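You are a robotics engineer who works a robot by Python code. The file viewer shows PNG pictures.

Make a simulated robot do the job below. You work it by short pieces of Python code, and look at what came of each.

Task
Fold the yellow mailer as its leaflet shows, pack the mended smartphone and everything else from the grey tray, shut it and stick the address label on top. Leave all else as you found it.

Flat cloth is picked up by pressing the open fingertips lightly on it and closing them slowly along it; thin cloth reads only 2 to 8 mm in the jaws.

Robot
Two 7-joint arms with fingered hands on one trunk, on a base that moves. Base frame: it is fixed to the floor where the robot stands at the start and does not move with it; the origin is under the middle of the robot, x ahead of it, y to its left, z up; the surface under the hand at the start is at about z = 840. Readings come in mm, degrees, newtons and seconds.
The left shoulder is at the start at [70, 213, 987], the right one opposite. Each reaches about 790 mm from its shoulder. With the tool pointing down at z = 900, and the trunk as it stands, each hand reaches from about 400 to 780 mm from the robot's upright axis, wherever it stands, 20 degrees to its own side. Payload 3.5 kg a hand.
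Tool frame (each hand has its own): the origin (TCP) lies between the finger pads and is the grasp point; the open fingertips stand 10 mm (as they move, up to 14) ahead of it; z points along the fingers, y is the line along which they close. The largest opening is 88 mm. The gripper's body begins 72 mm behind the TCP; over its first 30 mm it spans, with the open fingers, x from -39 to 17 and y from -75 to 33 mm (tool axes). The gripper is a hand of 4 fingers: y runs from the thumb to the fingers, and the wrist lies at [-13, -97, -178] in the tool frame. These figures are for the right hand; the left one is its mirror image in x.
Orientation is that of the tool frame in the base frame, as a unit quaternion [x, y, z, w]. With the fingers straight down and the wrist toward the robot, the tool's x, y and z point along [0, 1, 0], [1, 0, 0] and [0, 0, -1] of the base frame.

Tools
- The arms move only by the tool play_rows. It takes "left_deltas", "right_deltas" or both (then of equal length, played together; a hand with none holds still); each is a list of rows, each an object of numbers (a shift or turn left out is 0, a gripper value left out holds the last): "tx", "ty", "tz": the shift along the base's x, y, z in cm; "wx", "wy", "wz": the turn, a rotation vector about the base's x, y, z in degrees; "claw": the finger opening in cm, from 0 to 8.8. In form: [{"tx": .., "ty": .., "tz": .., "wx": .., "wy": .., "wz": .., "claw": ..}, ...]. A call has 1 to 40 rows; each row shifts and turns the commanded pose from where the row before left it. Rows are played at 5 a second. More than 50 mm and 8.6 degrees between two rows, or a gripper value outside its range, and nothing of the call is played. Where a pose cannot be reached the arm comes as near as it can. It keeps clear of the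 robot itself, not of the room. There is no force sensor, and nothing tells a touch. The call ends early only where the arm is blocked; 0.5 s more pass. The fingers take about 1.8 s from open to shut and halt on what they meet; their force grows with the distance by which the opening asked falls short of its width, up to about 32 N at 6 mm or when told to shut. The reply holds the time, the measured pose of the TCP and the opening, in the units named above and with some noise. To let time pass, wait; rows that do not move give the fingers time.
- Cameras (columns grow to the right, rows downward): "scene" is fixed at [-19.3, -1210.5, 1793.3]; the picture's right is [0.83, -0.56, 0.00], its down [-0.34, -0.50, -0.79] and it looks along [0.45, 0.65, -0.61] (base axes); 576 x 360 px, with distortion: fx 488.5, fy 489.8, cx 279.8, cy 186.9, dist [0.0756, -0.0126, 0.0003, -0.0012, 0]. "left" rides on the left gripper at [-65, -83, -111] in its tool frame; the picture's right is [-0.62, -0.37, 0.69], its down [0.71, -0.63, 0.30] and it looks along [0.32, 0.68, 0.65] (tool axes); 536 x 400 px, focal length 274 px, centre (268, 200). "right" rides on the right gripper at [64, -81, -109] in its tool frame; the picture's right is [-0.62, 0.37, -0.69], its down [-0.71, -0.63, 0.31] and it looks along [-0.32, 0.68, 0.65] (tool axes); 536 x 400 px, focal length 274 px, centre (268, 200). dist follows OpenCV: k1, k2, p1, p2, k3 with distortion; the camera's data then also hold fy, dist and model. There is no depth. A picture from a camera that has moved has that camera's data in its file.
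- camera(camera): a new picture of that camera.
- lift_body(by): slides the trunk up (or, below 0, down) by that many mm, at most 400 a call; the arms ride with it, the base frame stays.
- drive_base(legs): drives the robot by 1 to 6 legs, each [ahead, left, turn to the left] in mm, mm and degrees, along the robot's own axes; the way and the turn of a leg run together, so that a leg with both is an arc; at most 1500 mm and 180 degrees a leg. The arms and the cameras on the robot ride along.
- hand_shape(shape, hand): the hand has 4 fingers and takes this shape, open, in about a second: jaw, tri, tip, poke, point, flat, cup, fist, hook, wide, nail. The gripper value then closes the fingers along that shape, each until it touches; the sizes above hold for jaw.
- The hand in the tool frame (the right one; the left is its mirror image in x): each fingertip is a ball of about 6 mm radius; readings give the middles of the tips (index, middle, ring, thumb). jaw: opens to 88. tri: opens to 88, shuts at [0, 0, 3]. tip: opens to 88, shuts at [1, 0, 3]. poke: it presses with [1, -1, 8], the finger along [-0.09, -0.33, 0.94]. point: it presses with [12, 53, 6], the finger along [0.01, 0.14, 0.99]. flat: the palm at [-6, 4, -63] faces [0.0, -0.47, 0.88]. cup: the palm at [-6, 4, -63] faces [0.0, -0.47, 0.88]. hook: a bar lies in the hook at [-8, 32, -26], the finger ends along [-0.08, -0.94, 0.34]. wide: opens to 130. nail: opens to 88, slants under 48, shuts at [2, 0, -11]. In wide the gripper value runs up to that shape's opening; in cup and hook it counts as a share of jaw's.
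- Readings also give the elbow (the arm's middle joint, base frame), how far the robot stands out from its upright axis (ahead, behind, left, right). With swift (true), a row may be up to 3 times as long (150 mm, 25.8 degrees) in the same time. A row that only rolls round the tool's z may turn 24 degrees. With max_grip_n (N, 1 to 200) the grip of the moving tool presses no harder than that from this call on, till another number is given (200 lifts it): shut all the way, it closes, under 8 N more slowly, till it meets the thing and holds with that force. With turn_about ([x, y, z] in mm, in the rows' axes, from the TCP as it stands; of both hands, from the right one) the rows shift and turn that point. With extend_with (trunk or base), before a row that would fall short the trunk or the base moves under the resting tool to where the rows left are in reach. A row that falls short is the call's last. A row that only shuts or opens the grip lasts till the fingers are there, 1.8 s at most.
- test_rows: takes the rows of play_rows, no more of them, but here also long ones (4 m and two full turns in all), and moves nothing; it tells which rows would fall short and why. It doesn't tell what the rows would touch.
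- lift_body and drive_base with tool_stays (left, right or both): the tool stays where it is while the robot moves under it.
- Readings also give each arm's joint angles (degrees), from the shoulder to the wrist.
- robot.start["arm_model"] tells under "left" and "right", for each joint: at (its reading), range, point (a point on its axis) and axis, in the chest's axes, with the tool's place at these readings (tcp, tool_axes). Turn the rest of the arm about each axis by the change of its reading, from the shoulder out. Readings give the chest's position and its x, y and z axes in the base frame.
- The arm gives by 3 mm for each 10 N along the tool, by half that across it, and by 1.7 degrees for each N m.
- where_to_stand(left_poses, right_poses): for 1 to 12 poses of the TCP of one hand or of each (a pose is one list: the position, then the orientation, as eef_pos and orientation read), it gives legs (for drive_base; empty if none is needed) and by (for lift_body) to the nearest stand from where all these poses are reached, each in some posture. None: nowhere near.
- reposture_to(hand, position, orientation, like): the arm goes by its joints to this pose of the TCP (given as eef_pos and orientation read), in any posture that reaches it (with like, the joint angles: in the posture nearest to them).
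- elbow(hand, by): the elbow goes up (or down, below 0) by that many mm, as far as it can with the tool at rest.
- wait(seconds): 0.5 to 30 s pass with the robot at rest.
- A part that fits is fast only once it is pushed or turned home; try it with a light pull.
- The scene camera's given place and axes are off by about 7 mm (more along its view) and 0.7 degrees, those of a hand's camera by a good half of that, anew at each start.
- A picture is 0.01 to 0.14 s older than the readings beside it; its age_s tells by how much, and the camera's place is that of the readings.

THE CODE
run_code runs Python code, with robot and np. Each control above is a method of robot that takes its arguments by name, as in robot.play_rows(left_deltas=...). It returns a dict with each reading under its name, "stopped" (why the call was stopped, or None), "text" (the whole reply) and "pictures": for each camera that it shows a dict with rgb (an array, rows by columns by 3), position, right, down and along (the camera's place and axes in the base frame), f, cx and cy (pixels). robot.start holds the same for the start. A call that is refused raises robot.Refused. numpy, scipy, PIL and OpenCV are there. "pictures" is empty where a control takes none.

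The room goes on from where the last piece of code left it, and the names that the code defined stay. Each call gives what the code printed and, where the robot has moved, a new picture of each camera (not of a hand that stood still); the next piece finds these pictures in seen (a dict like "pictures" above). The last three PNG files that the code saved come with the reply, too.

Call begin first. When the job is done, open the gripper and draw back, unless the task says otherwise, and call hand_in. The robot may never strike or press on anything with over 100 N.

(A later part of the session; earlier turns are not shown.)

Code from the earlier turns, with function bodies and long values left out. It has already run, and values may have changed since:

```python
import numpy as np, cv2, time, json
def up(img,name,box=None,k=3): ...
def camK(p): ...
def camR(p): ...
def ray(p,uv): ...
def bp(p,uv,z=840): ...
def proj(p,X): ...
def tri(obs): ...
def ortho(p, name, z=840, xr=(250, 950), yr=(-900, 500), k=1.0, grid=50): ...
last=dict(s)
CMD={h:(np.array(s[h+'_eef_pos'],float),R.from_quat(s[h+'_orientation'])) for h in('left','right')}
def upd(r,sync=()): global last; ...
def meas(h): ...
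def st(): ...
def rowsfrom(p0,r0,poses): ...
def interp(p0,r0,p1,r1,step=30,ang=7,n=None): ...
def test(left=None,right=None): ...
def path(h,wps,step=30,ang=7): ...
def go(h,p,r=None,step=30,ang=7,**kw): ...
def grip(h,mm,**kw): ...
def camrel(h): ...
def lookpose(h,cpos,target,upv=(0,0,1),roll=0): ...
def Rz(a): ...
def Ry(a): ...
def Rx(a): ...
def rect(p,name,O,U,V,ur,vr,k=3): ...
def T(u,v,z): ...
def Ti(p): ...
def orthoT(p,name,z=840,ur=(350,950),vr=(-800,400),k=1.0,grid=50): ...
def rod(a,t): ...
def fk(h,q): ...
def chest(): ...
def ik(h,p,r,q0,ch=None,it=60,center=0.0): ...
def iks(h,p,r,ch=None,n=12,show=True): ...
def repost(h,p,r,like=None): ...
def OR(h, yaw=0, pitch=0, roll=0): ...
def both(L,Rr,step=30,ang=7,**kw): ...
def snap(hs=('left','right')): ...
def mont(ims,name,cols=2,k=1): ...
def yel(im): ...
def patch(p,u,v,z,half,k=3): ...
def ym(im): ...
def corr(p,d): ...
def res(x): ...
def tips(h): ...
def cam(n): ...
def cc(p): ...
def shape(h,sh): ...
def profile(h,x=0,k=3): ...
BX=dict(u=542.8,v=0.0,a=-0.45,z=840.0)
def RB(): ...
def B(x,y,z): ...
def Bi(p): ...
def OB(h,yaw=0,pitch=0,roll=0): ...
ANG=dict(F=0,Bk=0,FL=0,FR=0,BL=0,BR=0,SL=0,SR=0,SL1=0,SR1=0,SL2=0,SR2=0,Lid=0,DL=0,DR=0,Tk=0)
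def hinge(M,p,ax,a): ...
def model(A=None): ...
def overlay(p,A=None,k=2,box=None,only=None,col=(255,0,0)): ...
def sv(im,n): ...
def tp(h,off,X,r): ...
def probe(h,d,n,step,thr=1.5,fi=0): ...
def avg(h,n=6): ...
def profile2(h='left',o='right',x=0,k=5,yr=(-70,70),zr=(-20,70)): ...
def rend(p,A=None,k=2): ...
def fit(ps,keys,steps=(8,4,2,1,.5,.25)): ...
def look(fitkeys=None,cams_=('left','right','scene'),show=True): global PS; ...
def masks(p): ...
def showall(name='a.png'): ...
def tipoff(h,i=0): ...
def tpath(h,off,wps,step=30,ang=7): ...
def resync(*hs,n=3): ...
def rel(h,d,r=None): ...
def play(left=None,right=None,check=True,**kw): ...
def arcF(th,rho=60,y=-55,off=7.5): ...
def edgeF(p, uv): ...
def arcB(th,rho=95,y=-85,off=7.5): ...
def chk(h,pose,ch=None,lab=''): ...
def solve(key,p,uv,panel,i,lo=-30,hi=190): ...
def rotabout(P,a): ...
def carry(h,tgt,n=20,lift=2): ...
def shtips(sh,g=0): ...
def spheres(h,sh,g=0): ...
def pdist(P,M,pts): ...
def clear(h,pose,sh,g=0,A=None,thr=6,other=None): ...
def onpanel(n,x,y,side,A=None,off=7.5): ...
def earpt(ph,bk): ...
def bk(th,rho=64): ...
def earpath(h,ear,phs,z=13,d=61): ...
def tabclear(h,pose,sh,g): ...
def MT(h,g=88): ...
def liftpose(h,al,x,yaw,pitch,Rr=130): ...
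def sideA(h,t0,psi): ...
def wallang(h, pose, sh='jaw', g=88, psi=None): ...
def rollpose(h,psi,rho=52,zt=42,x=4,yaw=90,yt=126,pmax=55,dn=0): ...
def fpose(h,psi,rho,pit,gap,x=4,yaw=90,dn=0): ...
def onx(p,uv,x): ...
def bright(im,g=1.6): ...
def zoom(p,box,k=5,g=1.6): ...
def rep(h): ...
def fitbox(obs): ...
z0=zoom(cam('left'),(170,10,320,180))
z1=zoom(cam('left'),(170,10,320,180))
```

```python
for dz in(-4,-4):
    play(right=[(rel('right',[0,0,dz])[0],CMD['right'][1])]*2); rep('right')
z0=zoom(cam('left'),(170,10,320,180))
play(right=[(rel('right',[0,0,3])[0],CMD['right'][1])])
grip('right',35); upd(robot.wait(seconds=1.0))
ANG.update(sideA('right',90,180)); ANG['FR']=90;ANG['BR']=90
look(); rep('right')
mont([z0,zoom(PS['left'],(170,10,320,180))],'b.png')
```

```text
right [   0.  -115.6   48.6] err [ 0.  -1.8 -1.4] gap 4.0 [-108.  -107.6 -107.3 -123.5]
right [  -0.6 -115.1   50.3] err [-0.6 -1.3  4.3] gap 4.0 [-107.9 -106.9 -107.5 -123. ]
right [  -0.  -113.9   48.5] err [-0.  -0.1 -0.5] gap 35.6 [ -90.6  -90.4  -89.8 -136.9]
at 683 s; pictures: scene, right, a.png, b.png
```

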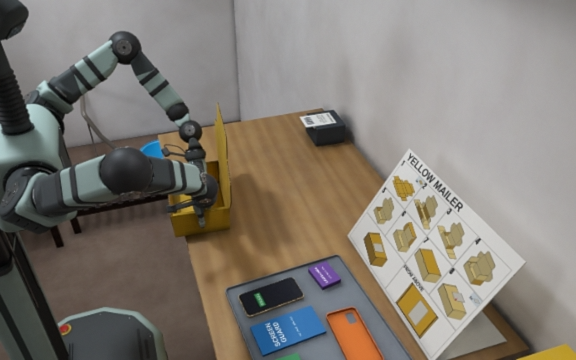

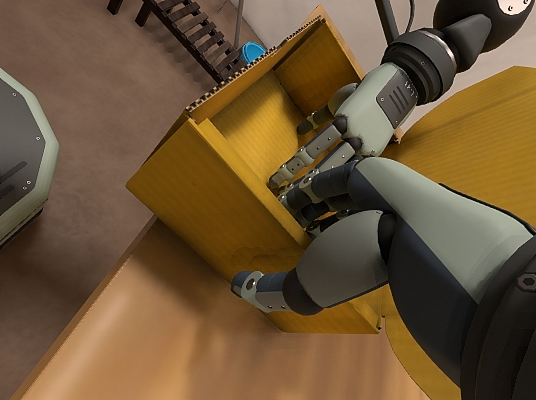

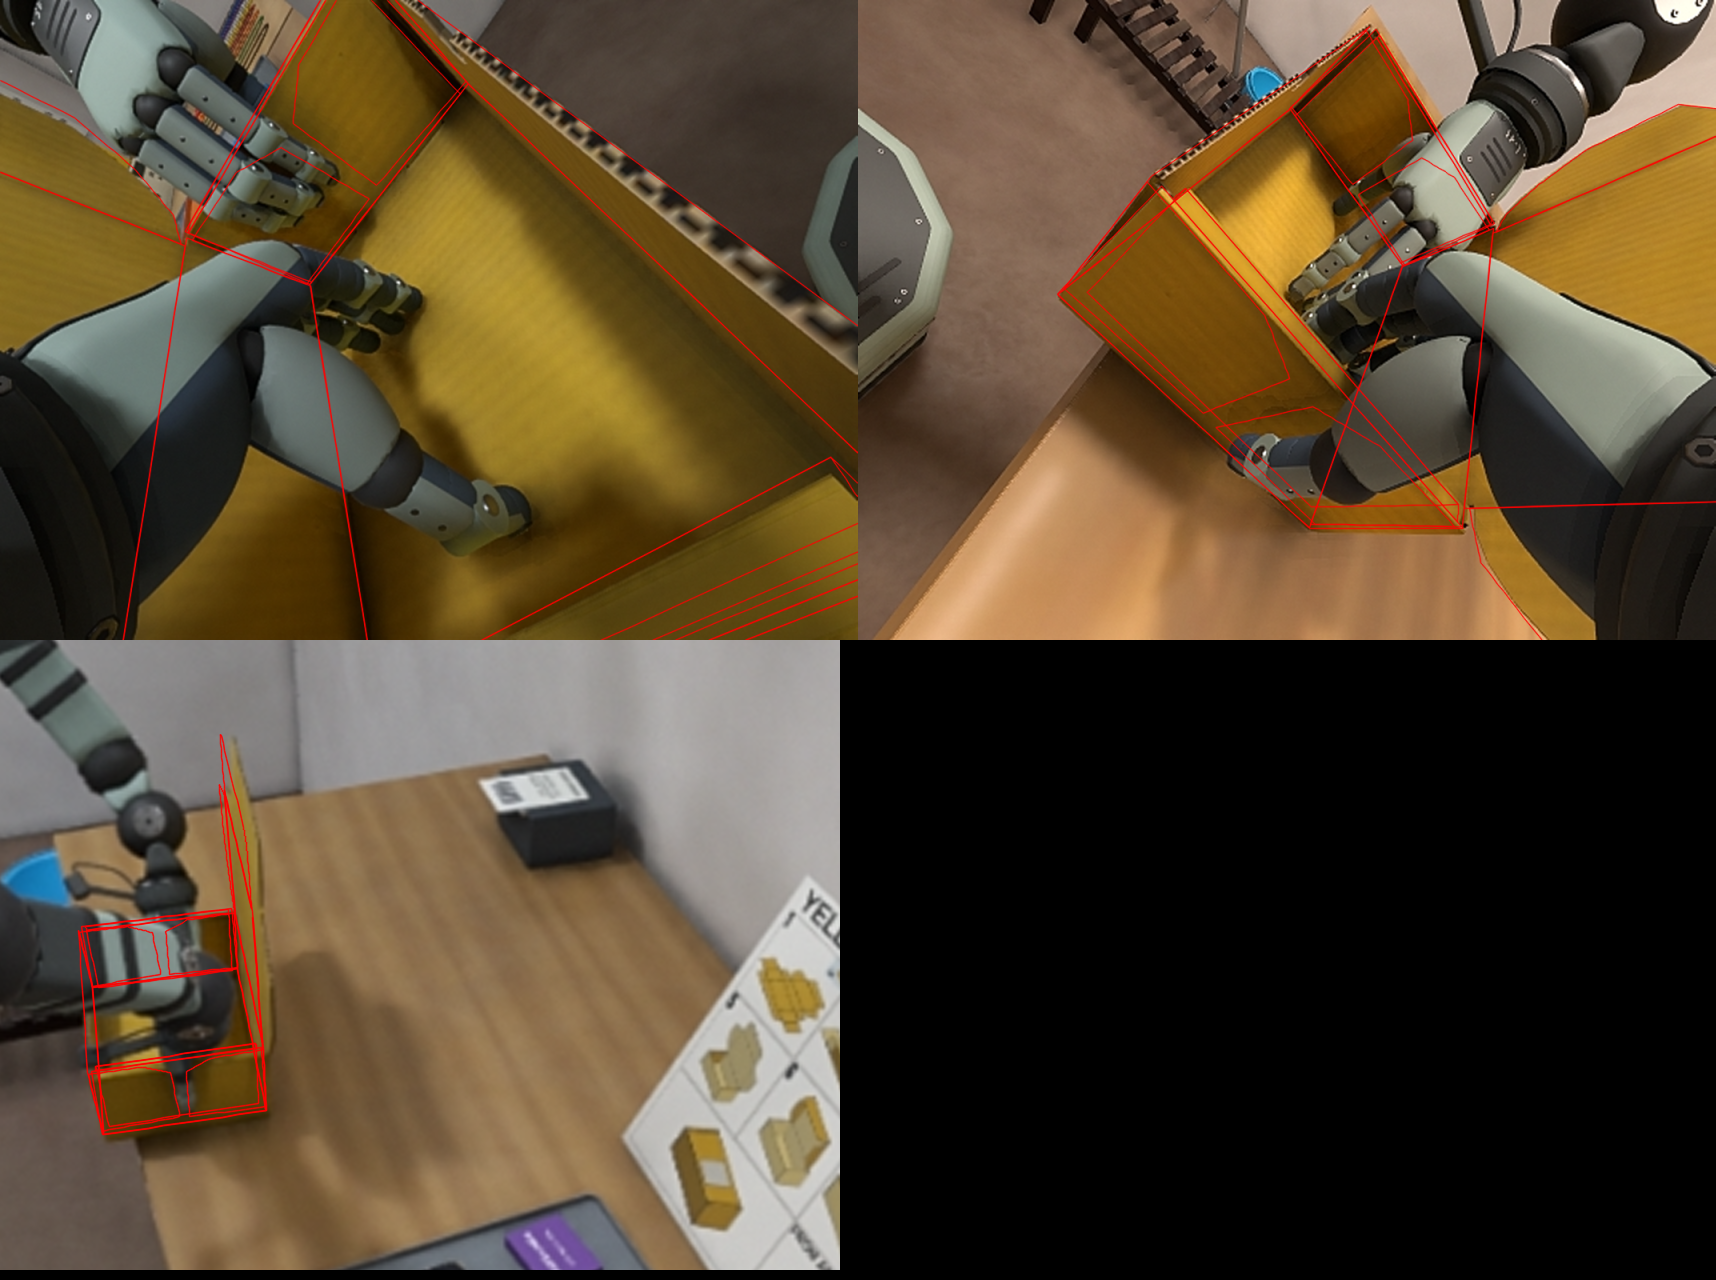

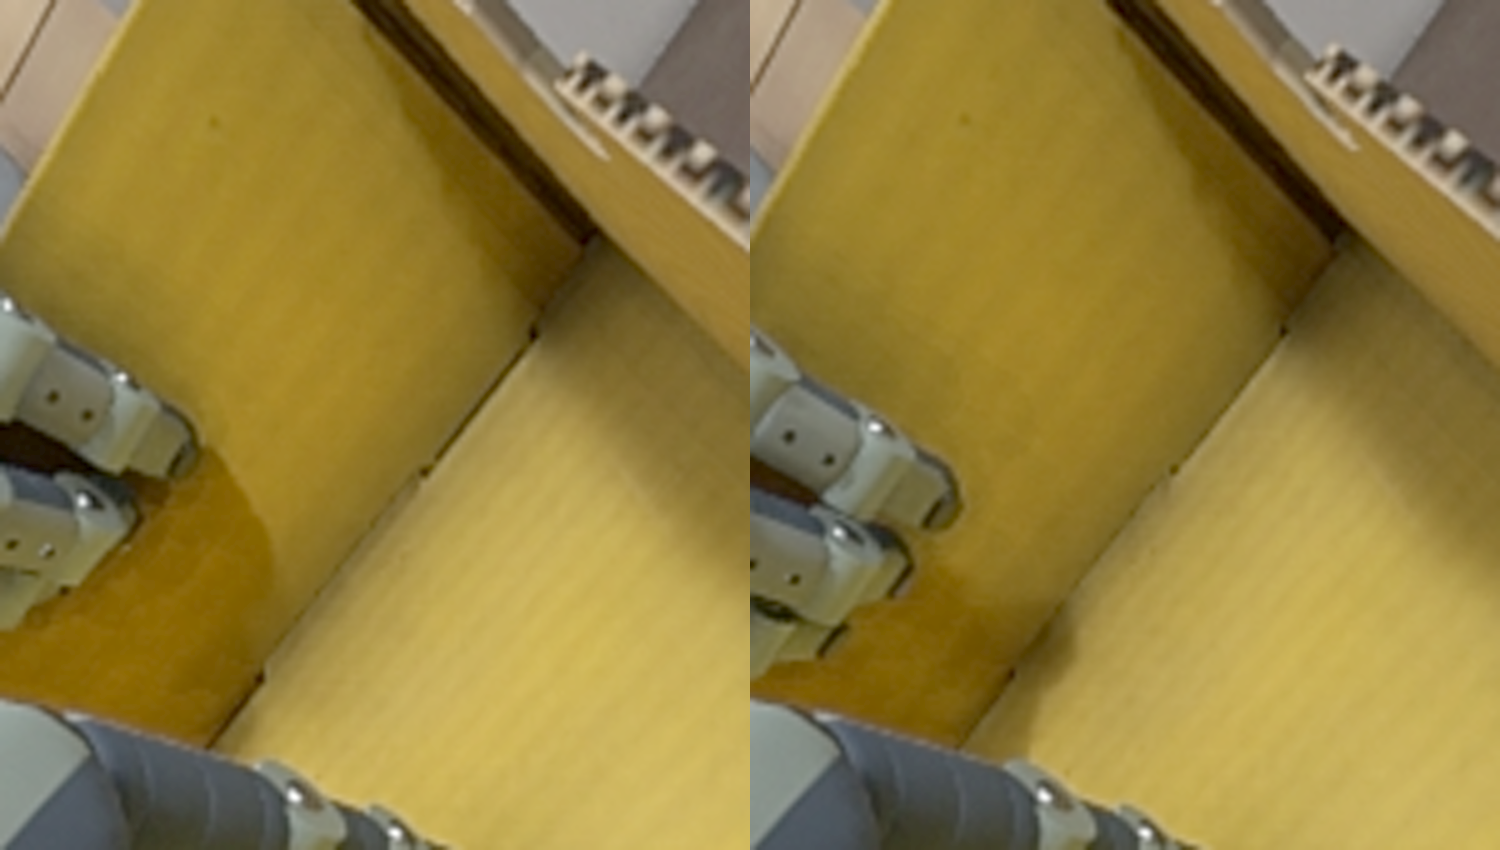

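```python
play(left=path('left',[(B(0,31,30),None),(B(0,31,112),OB('left',88,0))]))
P=path('left',[(B(0,114.5,112),OB('left',90,0))]); P[0]=P[0]+(35,)
play(left=P+[P[-1][:2]]*2)
play(left=path('left',[(B(0,114.5,50),None)]))
play(left=[CMD['left'][:2]+(0,)],right=[CMD['right'][:2]+(0,)],max_grip_n=15)
rep('left');rep('right')
def carry2(tgt,n=10,lift=3):
    q={h:(Bi(CMD[h][0]),RB().inv()*CMD[h][1]) for h in('left','right')};b0=dict(BX);pts={h:[] for h in q}
    for f,l in [(0,lift)]+[(f,lift) for f in np.linspace(0,1,n+1)[1:]]+[(1,0)]:
        BX.update({k:b0[k]+(v-b0[k])*f for k,v in tgt.items()})
        for h in q: pts[h].append((B(*(q[h][0]+[0,0,l])),RB()*q[h][1]))
    try: play(**pts)
    except Exception: BX.update(b0);raise
carry2(dict(u=485,v=0,a=0),lift=4)
rep('left');rep('right')
play(left=[CMD['left'][:2]+(35,)],right=[CMD['right'][:2]+(35,)])
look()
```

```text
left [ -2.1 115.4  46.5] err [-2.1  0.9 -3.5] gap 3.8 [109.6 109.3 109.7 126.5]
right [   1.4 -113.6   48. ] err [ 1.4  0.2 -1. ] gap 3.0 [-108.1 -106.8 -106.3 -123.5]
left [ -0.4 114.8  51.8] err [-0.4  0.3  1.8] gap 4.0 [109.  108.7 109.  125.9]
right [  -0.2 -112.6   53. ] err [-0.2  1.2  4. ] gap 2.1 [-106.6 -105.8 -105.  -122.5]
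at 697 s; pictures: scene, right, left, a.png
```

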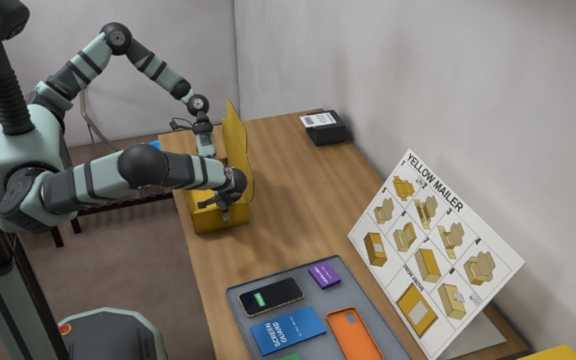

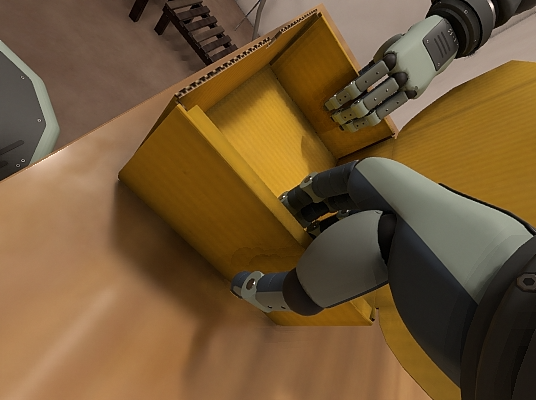

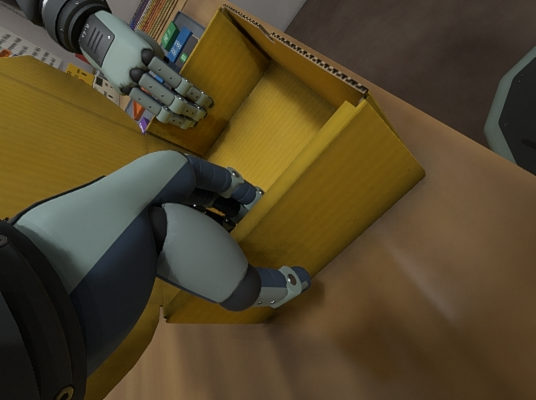

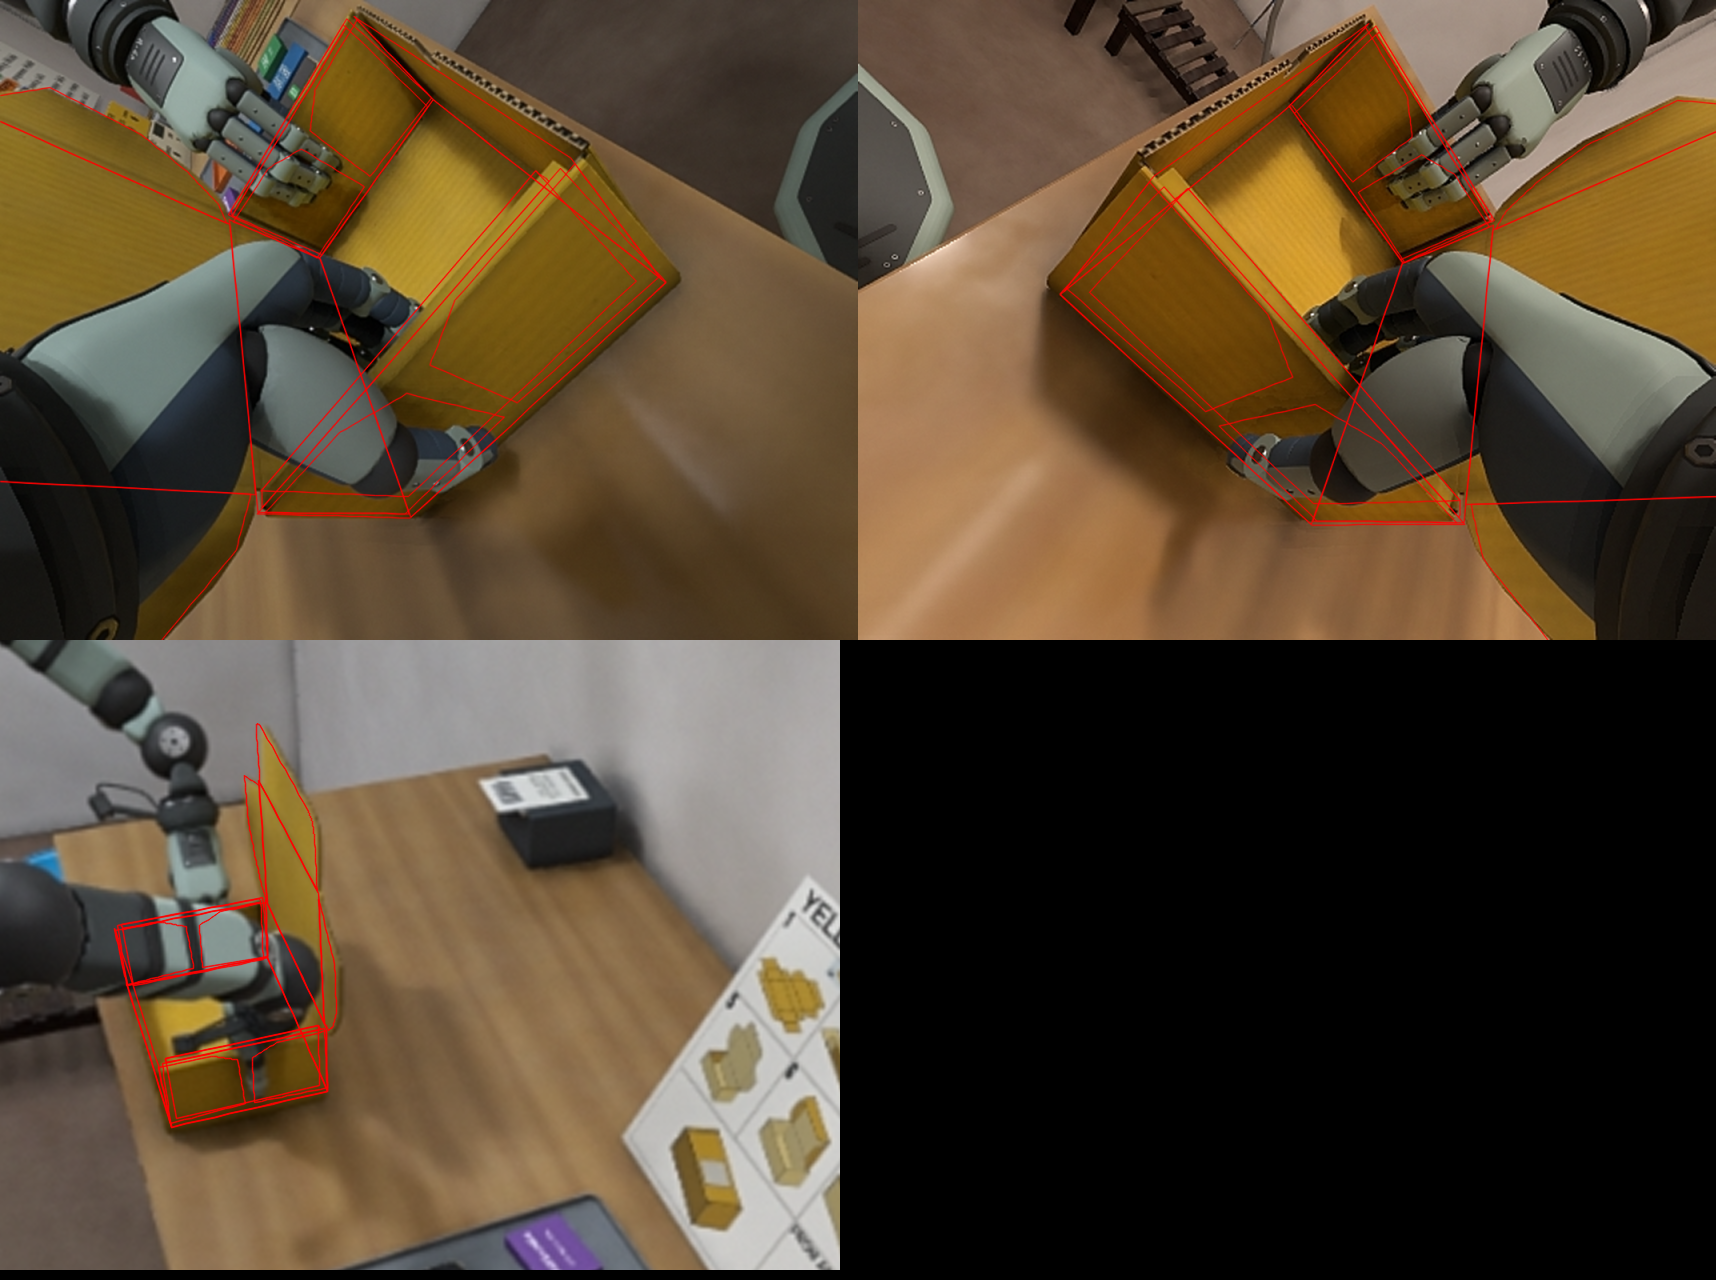

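```python
BX.update(u=480.5,v=1)
both([rel('left',[0,0,70]),(B(-30,230,150),OB('left',70,10))],[rel('right',[0,0,70]),(B(-30,-230,150),OB('right',70,10))])
resync('left','right',n=1)
for h in('left','right'): play(**{h:[CMD[h][:2]+(88,)]},max_grip_n=200)
poses=[(T(470,-420,1000),OR('right',25,-15)),(T(560,-400,990),OR('right',25,-20))]
print(test(right=poses))
V=[]
for ps in poses:
    play(right=path('right',[ps])); V.append(cam('right'))
mont([cv2.resize(v['rgb'],None,fx=1.8,fy=1.8,interpolation=cv2.INTER_CUBIC) for v in V],'a.png')
```

```text
resync left [-0.7  0.4 -1.1] 0.31
resync right [-0.2 -0.5  0.1] 0.21
every row is in reach
right fingertips at the last pose, as now bent (base frame): [[481.0, -518.0, 971.0], [485.0, -532.0, 970.0], [489.0, -545.0, 973.0], [391.0, -539.0, 1006.0]]
at 713 s; pictures: scene, right, left, a.png
```

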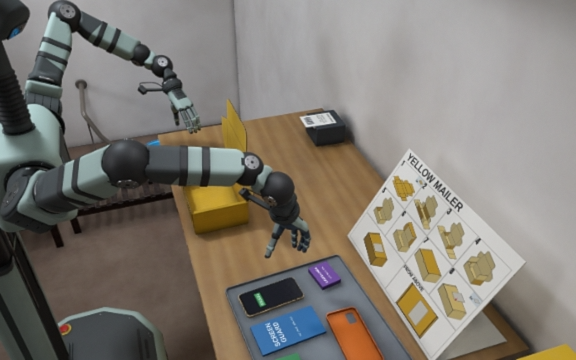

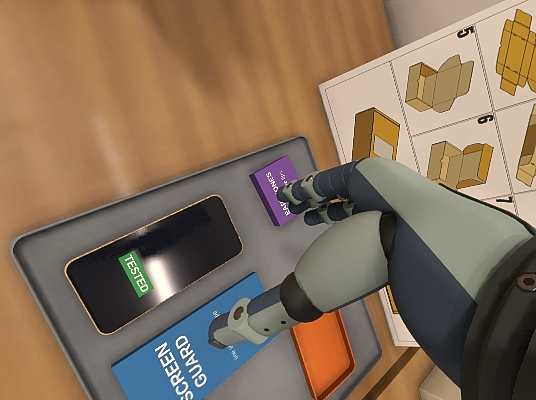

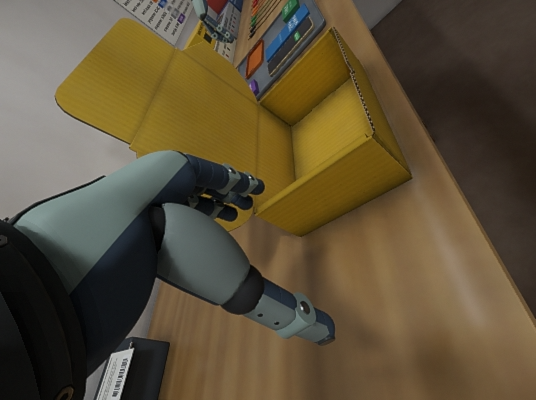

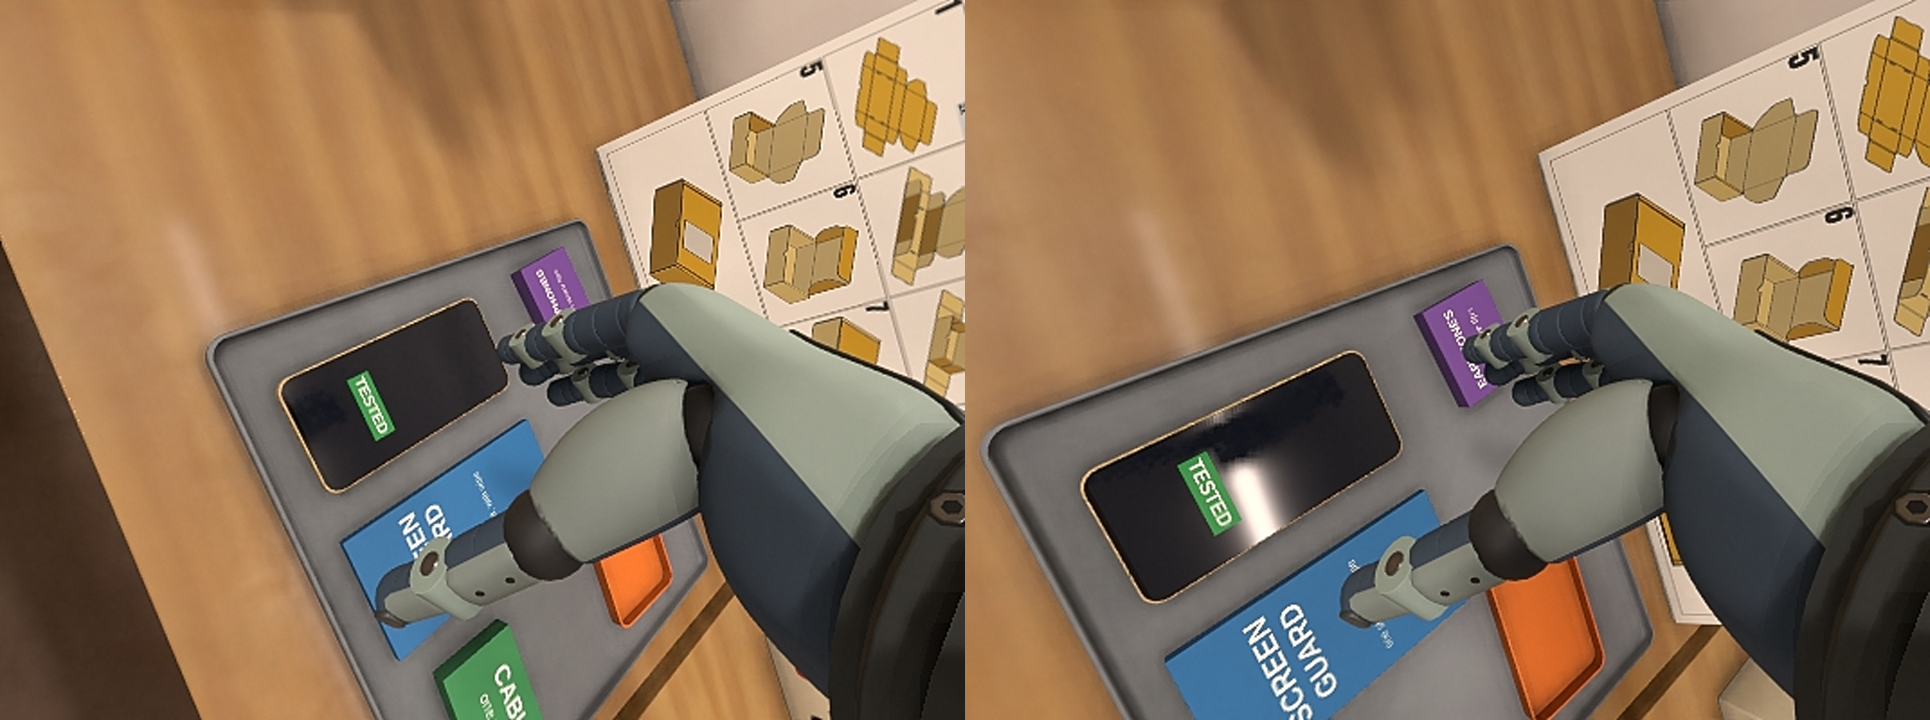

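```python
poses=[(T(560,-560,990),OR('right',0,-20)),(T(450,-600,980),OR('right',0,-10)),(T(420,-560,915),OR('right',0,15))]
print(test(right=poses))
for ps in poses:
    play(right=path('right',[ps])); V.append(cam('right'))
mont([cv2.resize(v['rgb'],None,fx=1.8,fy=1.8,interpolation=cv2.INTER_CUBIC) for v in V[2:]],'a.png')
```

```text
right hand would fall short: row 1 (row 1: the arm is stretched; short by 9.0 mm and 1.0 degrees; another posture of the arm reaches the last pose; with extend_with the robot looks for a place from which the rows are in reach)
right fingertips at the last pose, as now bent (base frame): [[308.0, -656.0, 925.0], [306.0, -670.0, 925.0], [303.0, -684.0, 929.0], [215.0, -637.0, 902.0]]
Traceback (most recent call last):
  File "code121", line 4, in <module>
    play(right=path('right',[ps])); V.append(cam('right'))
    ~~~~^^^^^^^^^^^^^^^^^^^^^^^^^^
  File "code31", line 12, in play
    raise RuntimeError('NOT PLAYED: '+t)
RuntimeError: NOT PLAYED: right hand would fall short: row 6 (row 6: the arm is stretched; short by 8.0 mm and 1.0 degrees; the last pose is in reach with the trunk moved by 50.0 mm; with extend_with the robot looks for a place from which the rows are in reach)
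right fingertips at the last pose, as now bent (base frame): [[440.0, -692.0, 971.0], [439.0, -706.0, 971.0], [437.0, -720.0, 973.0], [351.0, -673.0, 1007.0]]
at 715 s; pictures: scene
```

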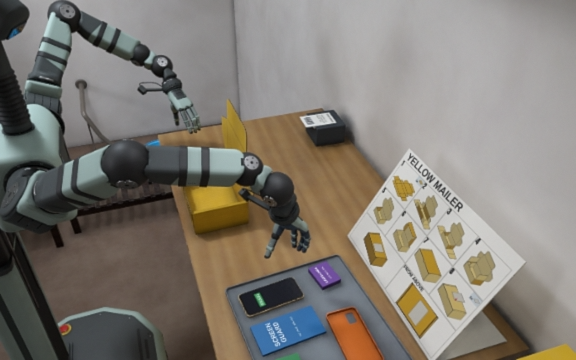

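```python
both([(T(340,400,1020),OR('left',40,10))],[(T(440,-330,1010),OR('right',25,0))])
r=robot.drive_base(legs=[[60,-130,0]]); upd(r,('left','right')); print(r['stopped']); resync('left','right',n=2); st()
print(Ti(np.array(last['chest position'])))
print(test(right=poses))
for ps in poses:
    play(right=path('right',[ps])); V.append(cam('right'))
mont([cv2.resize(v['rgb'],None,fx=1.8,fy=1.8,interpolation=cv2.INTER_CUBIC) for v in V[2:]],'a.png')
```

```text
None
resync left [-1.3  1.1  1.3] 0.16
resync right [-0.4  1.3  2.6] 0.11
left [ 456.9  157.5 1020.1] err [ 0.   0.1 -0.1] 0.0 gap 82.7 jaw q [170.1, 22.6, -63.6, 118.7, -57.9, -35.0, -69.9] elb [230.8, 171.3, 1367.7]
right [ 366.3 -571.4 1010.8] err [ 0.   0.1 -0. ] 0.0 gap 81.0 jaw q [169.6, 70.6, 25.2, 116.2, 55.5, -14.8, -70.7] elb [5.2, -633.2, 1212.5]
t 722.5 base [17.0, -135.1, -15.2] chest [19.0, -137.1, 1112.9]
[  53.8 -127.5 1112.9]
right hand would fall short: row 2, 3 (row 2: joint 1, 5 at its end (1 is at the shoulder); short by 11.0 mm and 1.0 degrees; another posture of the arm reaches the last pose; with extend_with the robot looks for a place from which the rows are in reach)
right fingertips at the last pose, as now bent (base frame): [[307.0, -658.0, 924.0], [305.0, -672.0, 925.0], [301.0, -686.0, 928.0], [213.0, -638.0, 901.0]]
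at 730 s; pictures: scene, right, left, a.png
```

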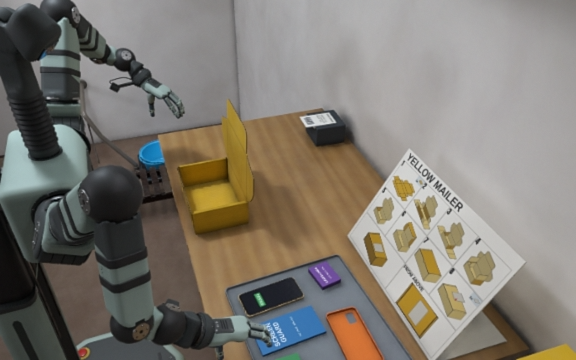

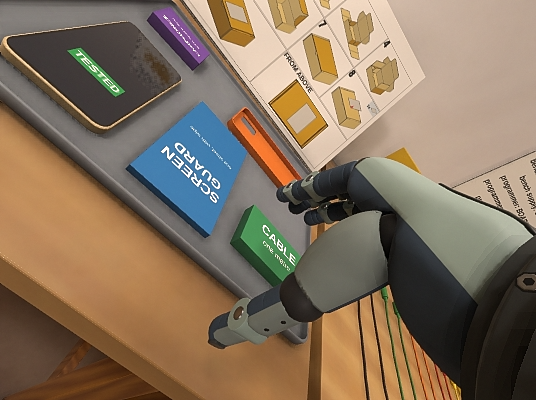

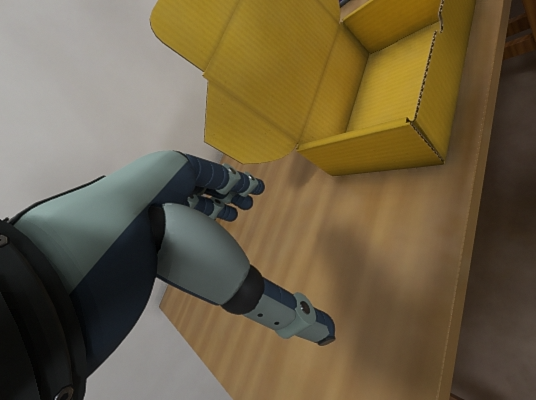

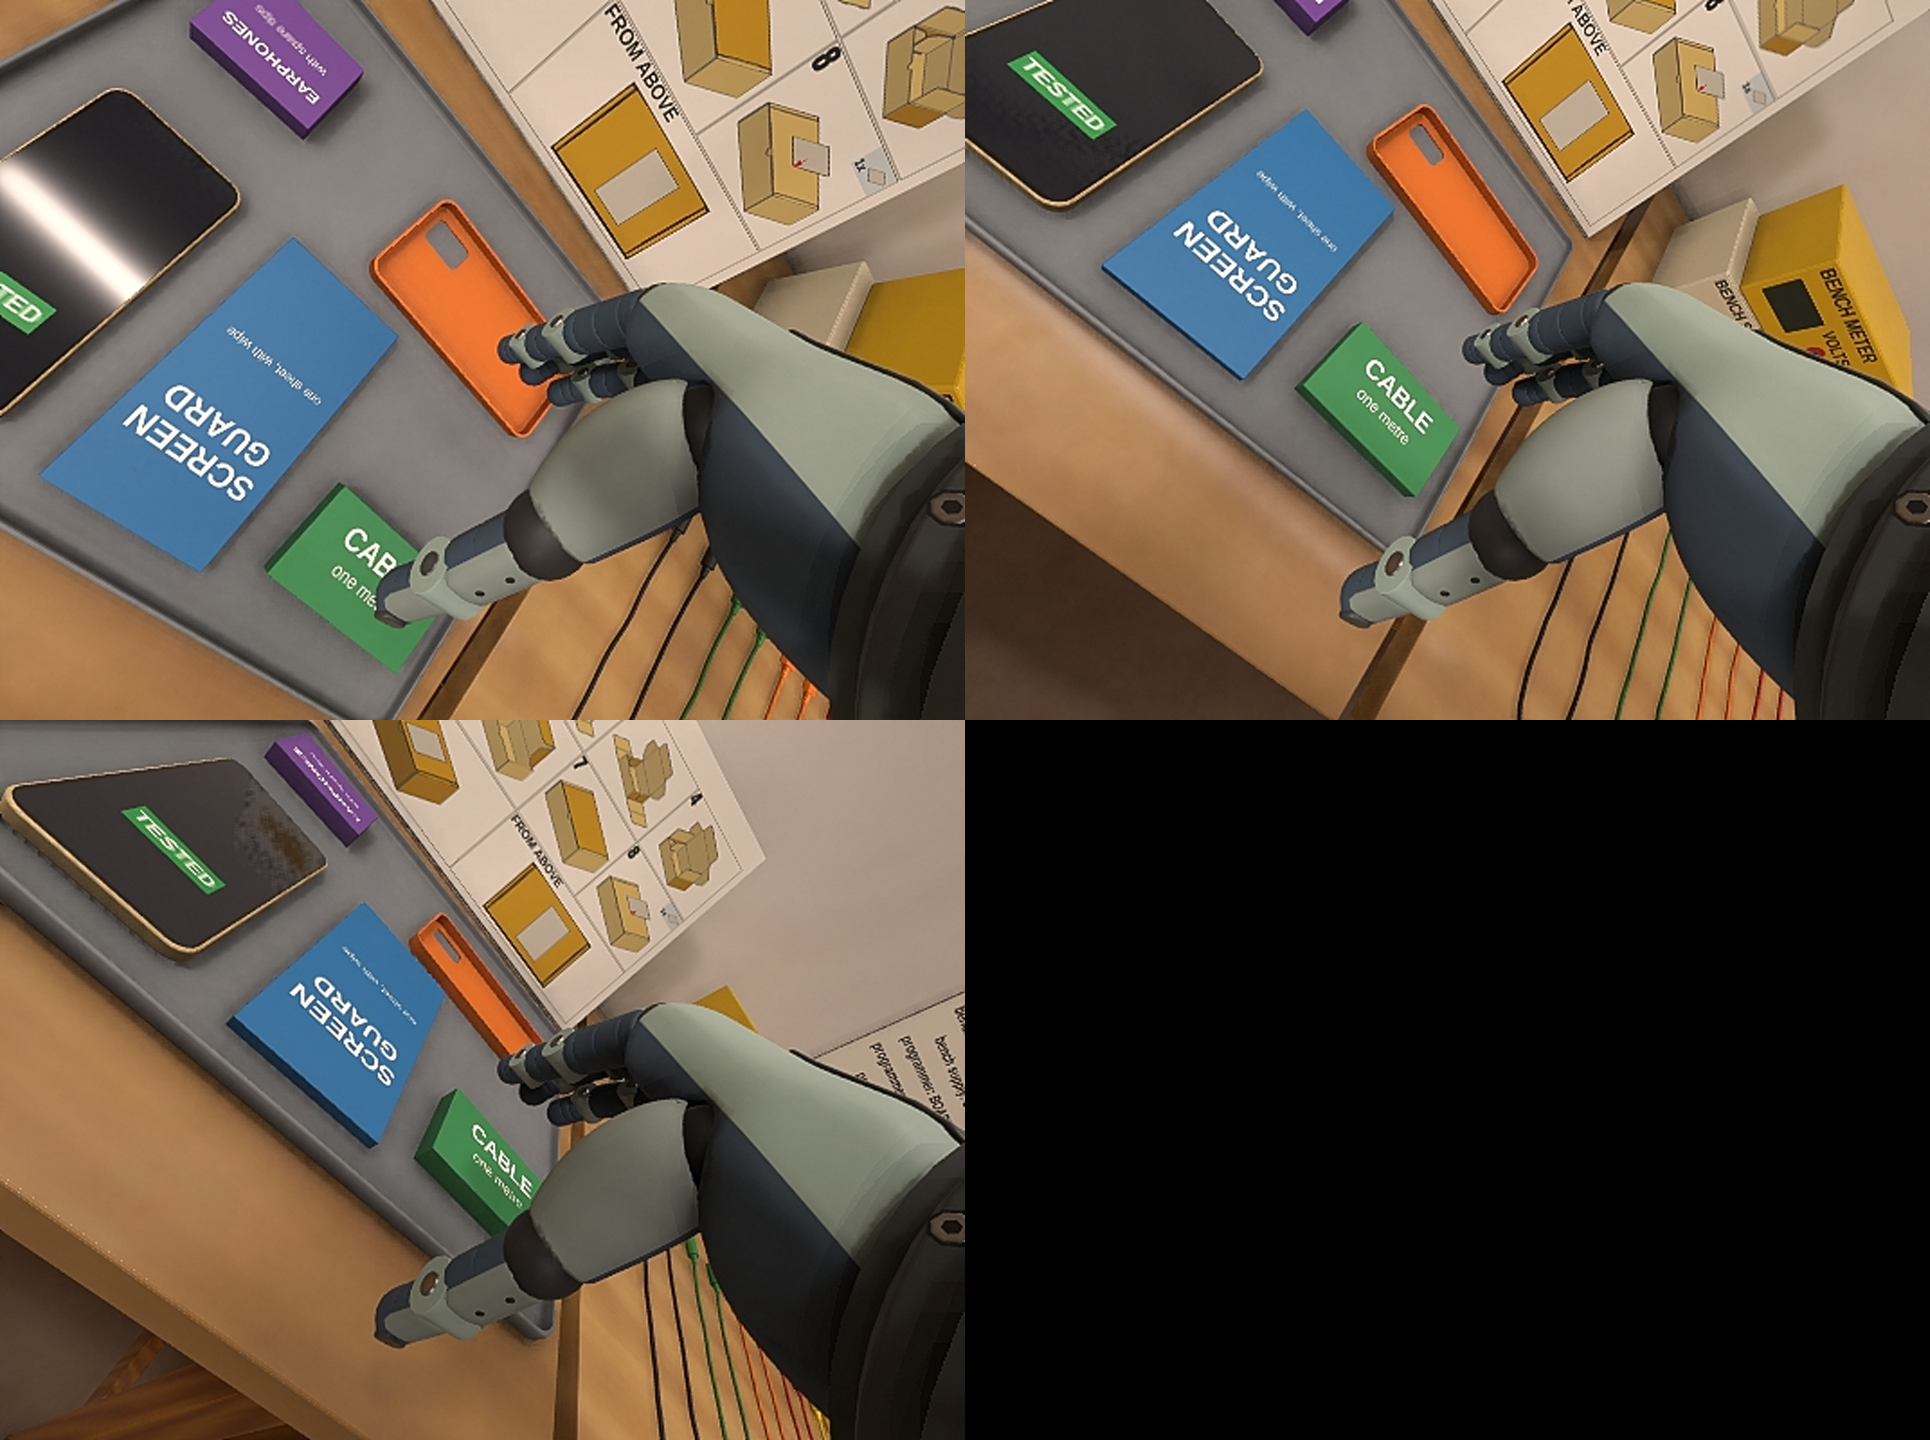

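```python
def tt(lab,obs):
    X,e=tri([(V[i],(np.array(uv)+.5)/1.8-.5) for i,uv in obs]);print(lab,Ti(X),np.round(e,1));return Ti(X)
G=[tt('g0',[(2,(294,238)),(3,(341,108)),(4,(364,183)),(0,(529,419)),(1,(460,490))]),
tt('g1',[(2,(398,339)),(3,(428,211)),(4,(446,272))]),
tt('g2',[(2,(199,571)),(3,(279,375)),(4,(378,417)),(0,(401,657))]),
tt('g3',[(2,(41,474)),(3,(138,266)),(4,(233,296)),(0,(344,540)),(1,(200,659))])]
tt('c0',[(2,(343,485)),(3,(393,323)),(4,(457,372)),(0,(505,621))]);tt('c3',[(2,(271,570)),(3,(338,385)),(4,(423,432)),(0,(445,676))]);tt('c2',[(2,(399,673)),(3,(451,492))])
tt('e',[(2,(306,121)),(4,(356,114)),(3,(350,19))]);tt('e2',[(2,(364,66)),(4,(378,91))]);tt('e0',[(2,(194,16)),(4,(274,22)),(0,(520,270)),(1,(458,313))])
def vert(p,uvtop,uvbot,X):
    v=ray(p,(np.array(uvbot)+.5)/1.8-.5)[0];o=np.array(p['position']);W=T(*X);t=((W-o)[:2]@v[:2])/(v[:2]@v[:2]);return (o+v*t)[2]
print('guard bottom',vert(V[4],0,(375,427),G[2]),vert(V[4],0,(226,305),G[3]))
ims=[orthoT(V[i],'o%d.png'%i,z=852,ur=(430,780),vr=(-700,-330),k=2.5) for i in (1,2,3)]
```

```text
g0 [ 614.3 -463.4  849.5] [0.7 0.8 0.4 0.2 0.3]
g1 [ 616.6 -542.9  851.8] [1.1 1.7 1. ]
g2 [ 464.6 -552.3  851.2] [0.3 0.6 1.  1.1]
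g3 [ 458.9 -474.2  847.5] [0.7 1.5 1.8 0.8 1.1]
c0 [ 534.9 -577.6  853.9] [1.  1.5 2.7 1.3]
c3 [ 483.3 -579.   850.2] [0.7 0.6 1.1 1.3]
c2 [ 481.7 -670.7  858.2] [1.3 1.2]
e [ 664.2 -422.5  855. ] [1.2 0.7 0.6]
e2 [ 714.2 -415.   861. ] [1.2 0.8]
e0 [ 652.2 -355.6  855.2] [2.3 0.7 1.2 0.9]
guard bottom 847.7051274130757 842.9094410565162
at 730 s; pictures: o1.png, o2.png, o3.png
```

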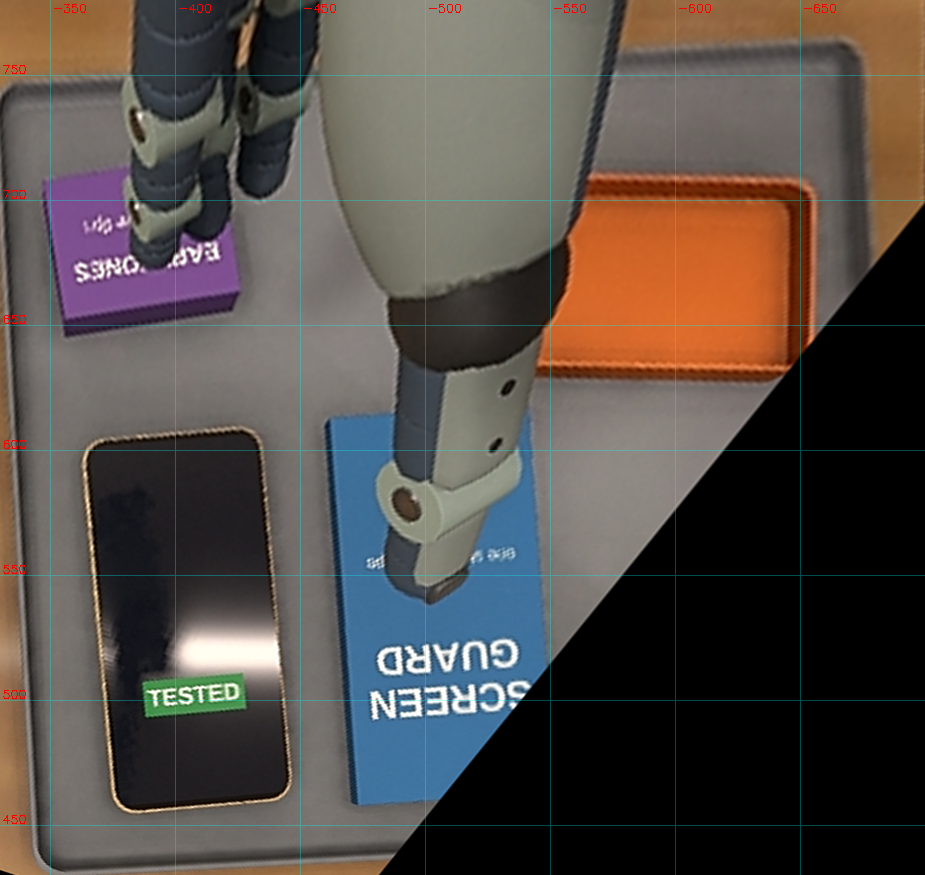

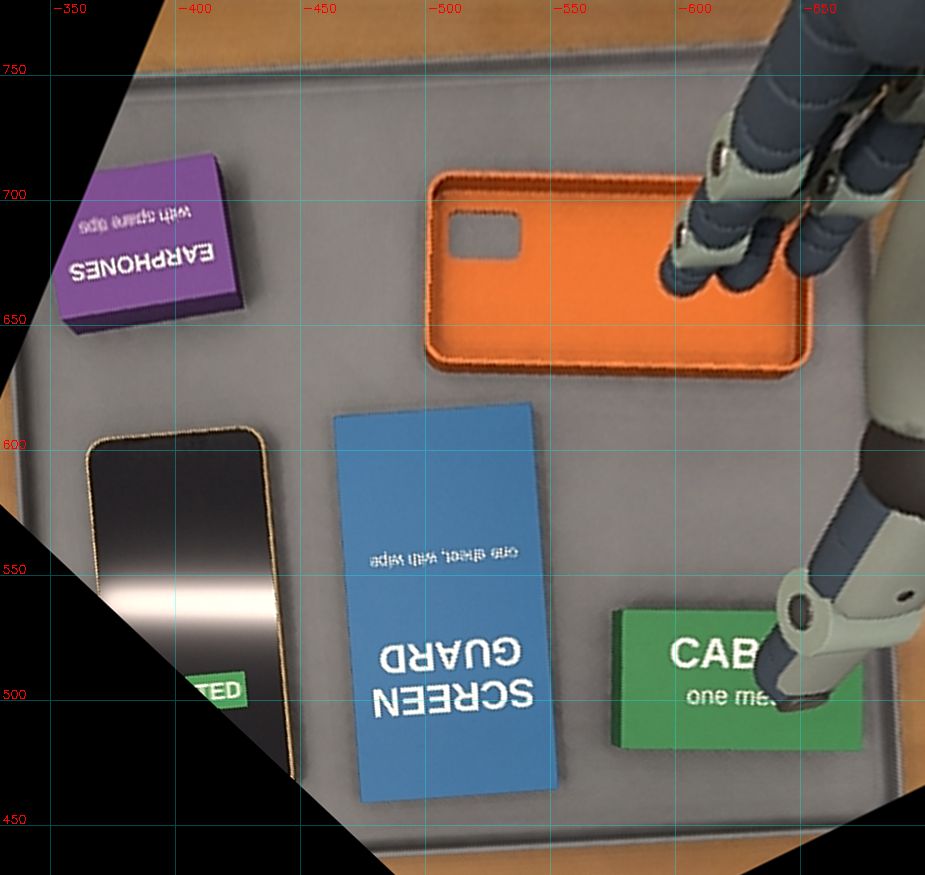

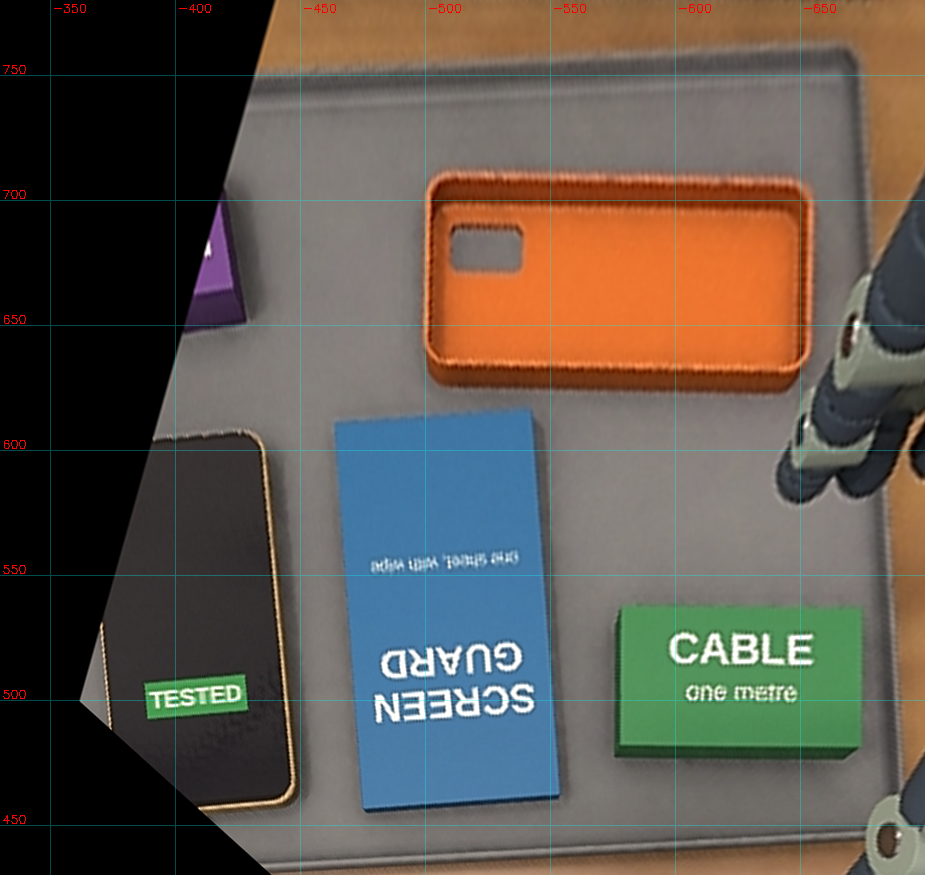

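```python
IT={'phone':dict(u=532.5,v=-405.5,yaw=94.4,w=71,t=9.5),'case':dict(u=671,v=-577.5,yaw=-1.2,w=78,t=10.5),'guard':dict(u=538.6,v=-508,yaw=93.9,w=78.5,t=7.5),'cable':dict(u=508,v=-626,yaw=0,w=55,t=13),'ear':dict(u=684,v=-385,yaw=9,w=52,t=14)}
def gp(n,z,pitch=0):
    i=IT[n];r=OR('right',i['yaw'],pitch);return (T(i['u'],i['v'],z)-r.apply([-5,0,0]),r)
def pp(x,y,z,yaw=0): 
    r=OB('right',yaw,0);return (B(x,y,z)-r.apply([-5,0,0]),r)
for n in IT: chk('right',gp(n,853),lab=n)
chk('right',pp(2,0,13),lab='box'); chk('right',pp(2,0,140),lab='box up'); chk('right',pp(2,45,45),lab='box L')
for z in(13,23,33): print(clear('right',pp(2,0,z),'jaw',88,thr=15))
st()
print(test(right=[(T(480,-480,960),OR('right',45,5)),gp('phone',920),gp('phone',853),gp('phone',980),(T(470,-280,985),OR('right',0,0)),pp(0,0,140),pp(2,0,13)]))
```

```text
phone right [([124, 26, -12, 84, -44, -48, -92], 40, [357, -470, 1233])]
case right [([111, 51, 39, 66, 27, -11, -61], 57, [318, -554, 1162])]
guard right [([117, 39, -9, 64, -48, -64, -91], 36, [337, -527, 1186])]
cable right [([129, 27, -47, 97, -46, 3, -32], 38, [330, -491, 1256])]
ear right [([114, 34, 37, 82, 25, -1, -46], 56, [364, -487, 1195])]
box right []
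box up right [([139, -20, 68, 93, 63, -10, 23], 3, [307, -212, 1305])]
box L right []
{'base:f0': 9, 'base:tip0': 1, 'base:f1': 9, 'base:tip1': 1, 'base:f2': 12, 'base:tip2': 4, 'base:th': 12, 'base:tip3': 2, 'table:f0': 13, 'table:tip0': 4, 'table:f1': 13, 'table:tip1': 4, 'table:tip2': 8, 'table:tip3': 5}
{'base:tip0': 11, 'base:tip1': 11, 'base:tip2': 14, 'base:tip3': 12, 'table:tip0': 14, 'table:tip1': 14}
{}
left [ 457.3  157.3 1019. ] err [ 0.4 -0.1 -1.2] 0.2 gap 82.7 jaw q [170.0, 22.8, -63.5, 118.5, -57.9, -34.9, -69.8] elb [233.9, 173.4, 1366.2]
right [ 259.2 -651.2  913.6] err [-1.6 -1.6 -1.4] 0.3 gap 81.0 jaw q [153.6, 31.5, -63.8, 132.3, -58.6, 13.4, -67.7] elb [98.6, -557.6, 1317.5]
t 729.9 base [17.0, -135.0, -15.2] chest [18.1, -134.8, 1112.7]
right hand would fall short: row 5, 6, 7 (row 5: the arm would meet the robot's body; short by 11.0 mm and 8.0 degrees; another posture of the arm reaches the last pose; with extend_with the robot looks for a place from which the rows are in reach)
right fingertips at the last pose, as now bent (base frame): [[514.0, -128.0, 850.0], [512.0, -142.0, 850.0], [509.0, -155.0, 853.0], [418.0, -107.0, 852.0]]
at 732 s; pictures: scene
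```

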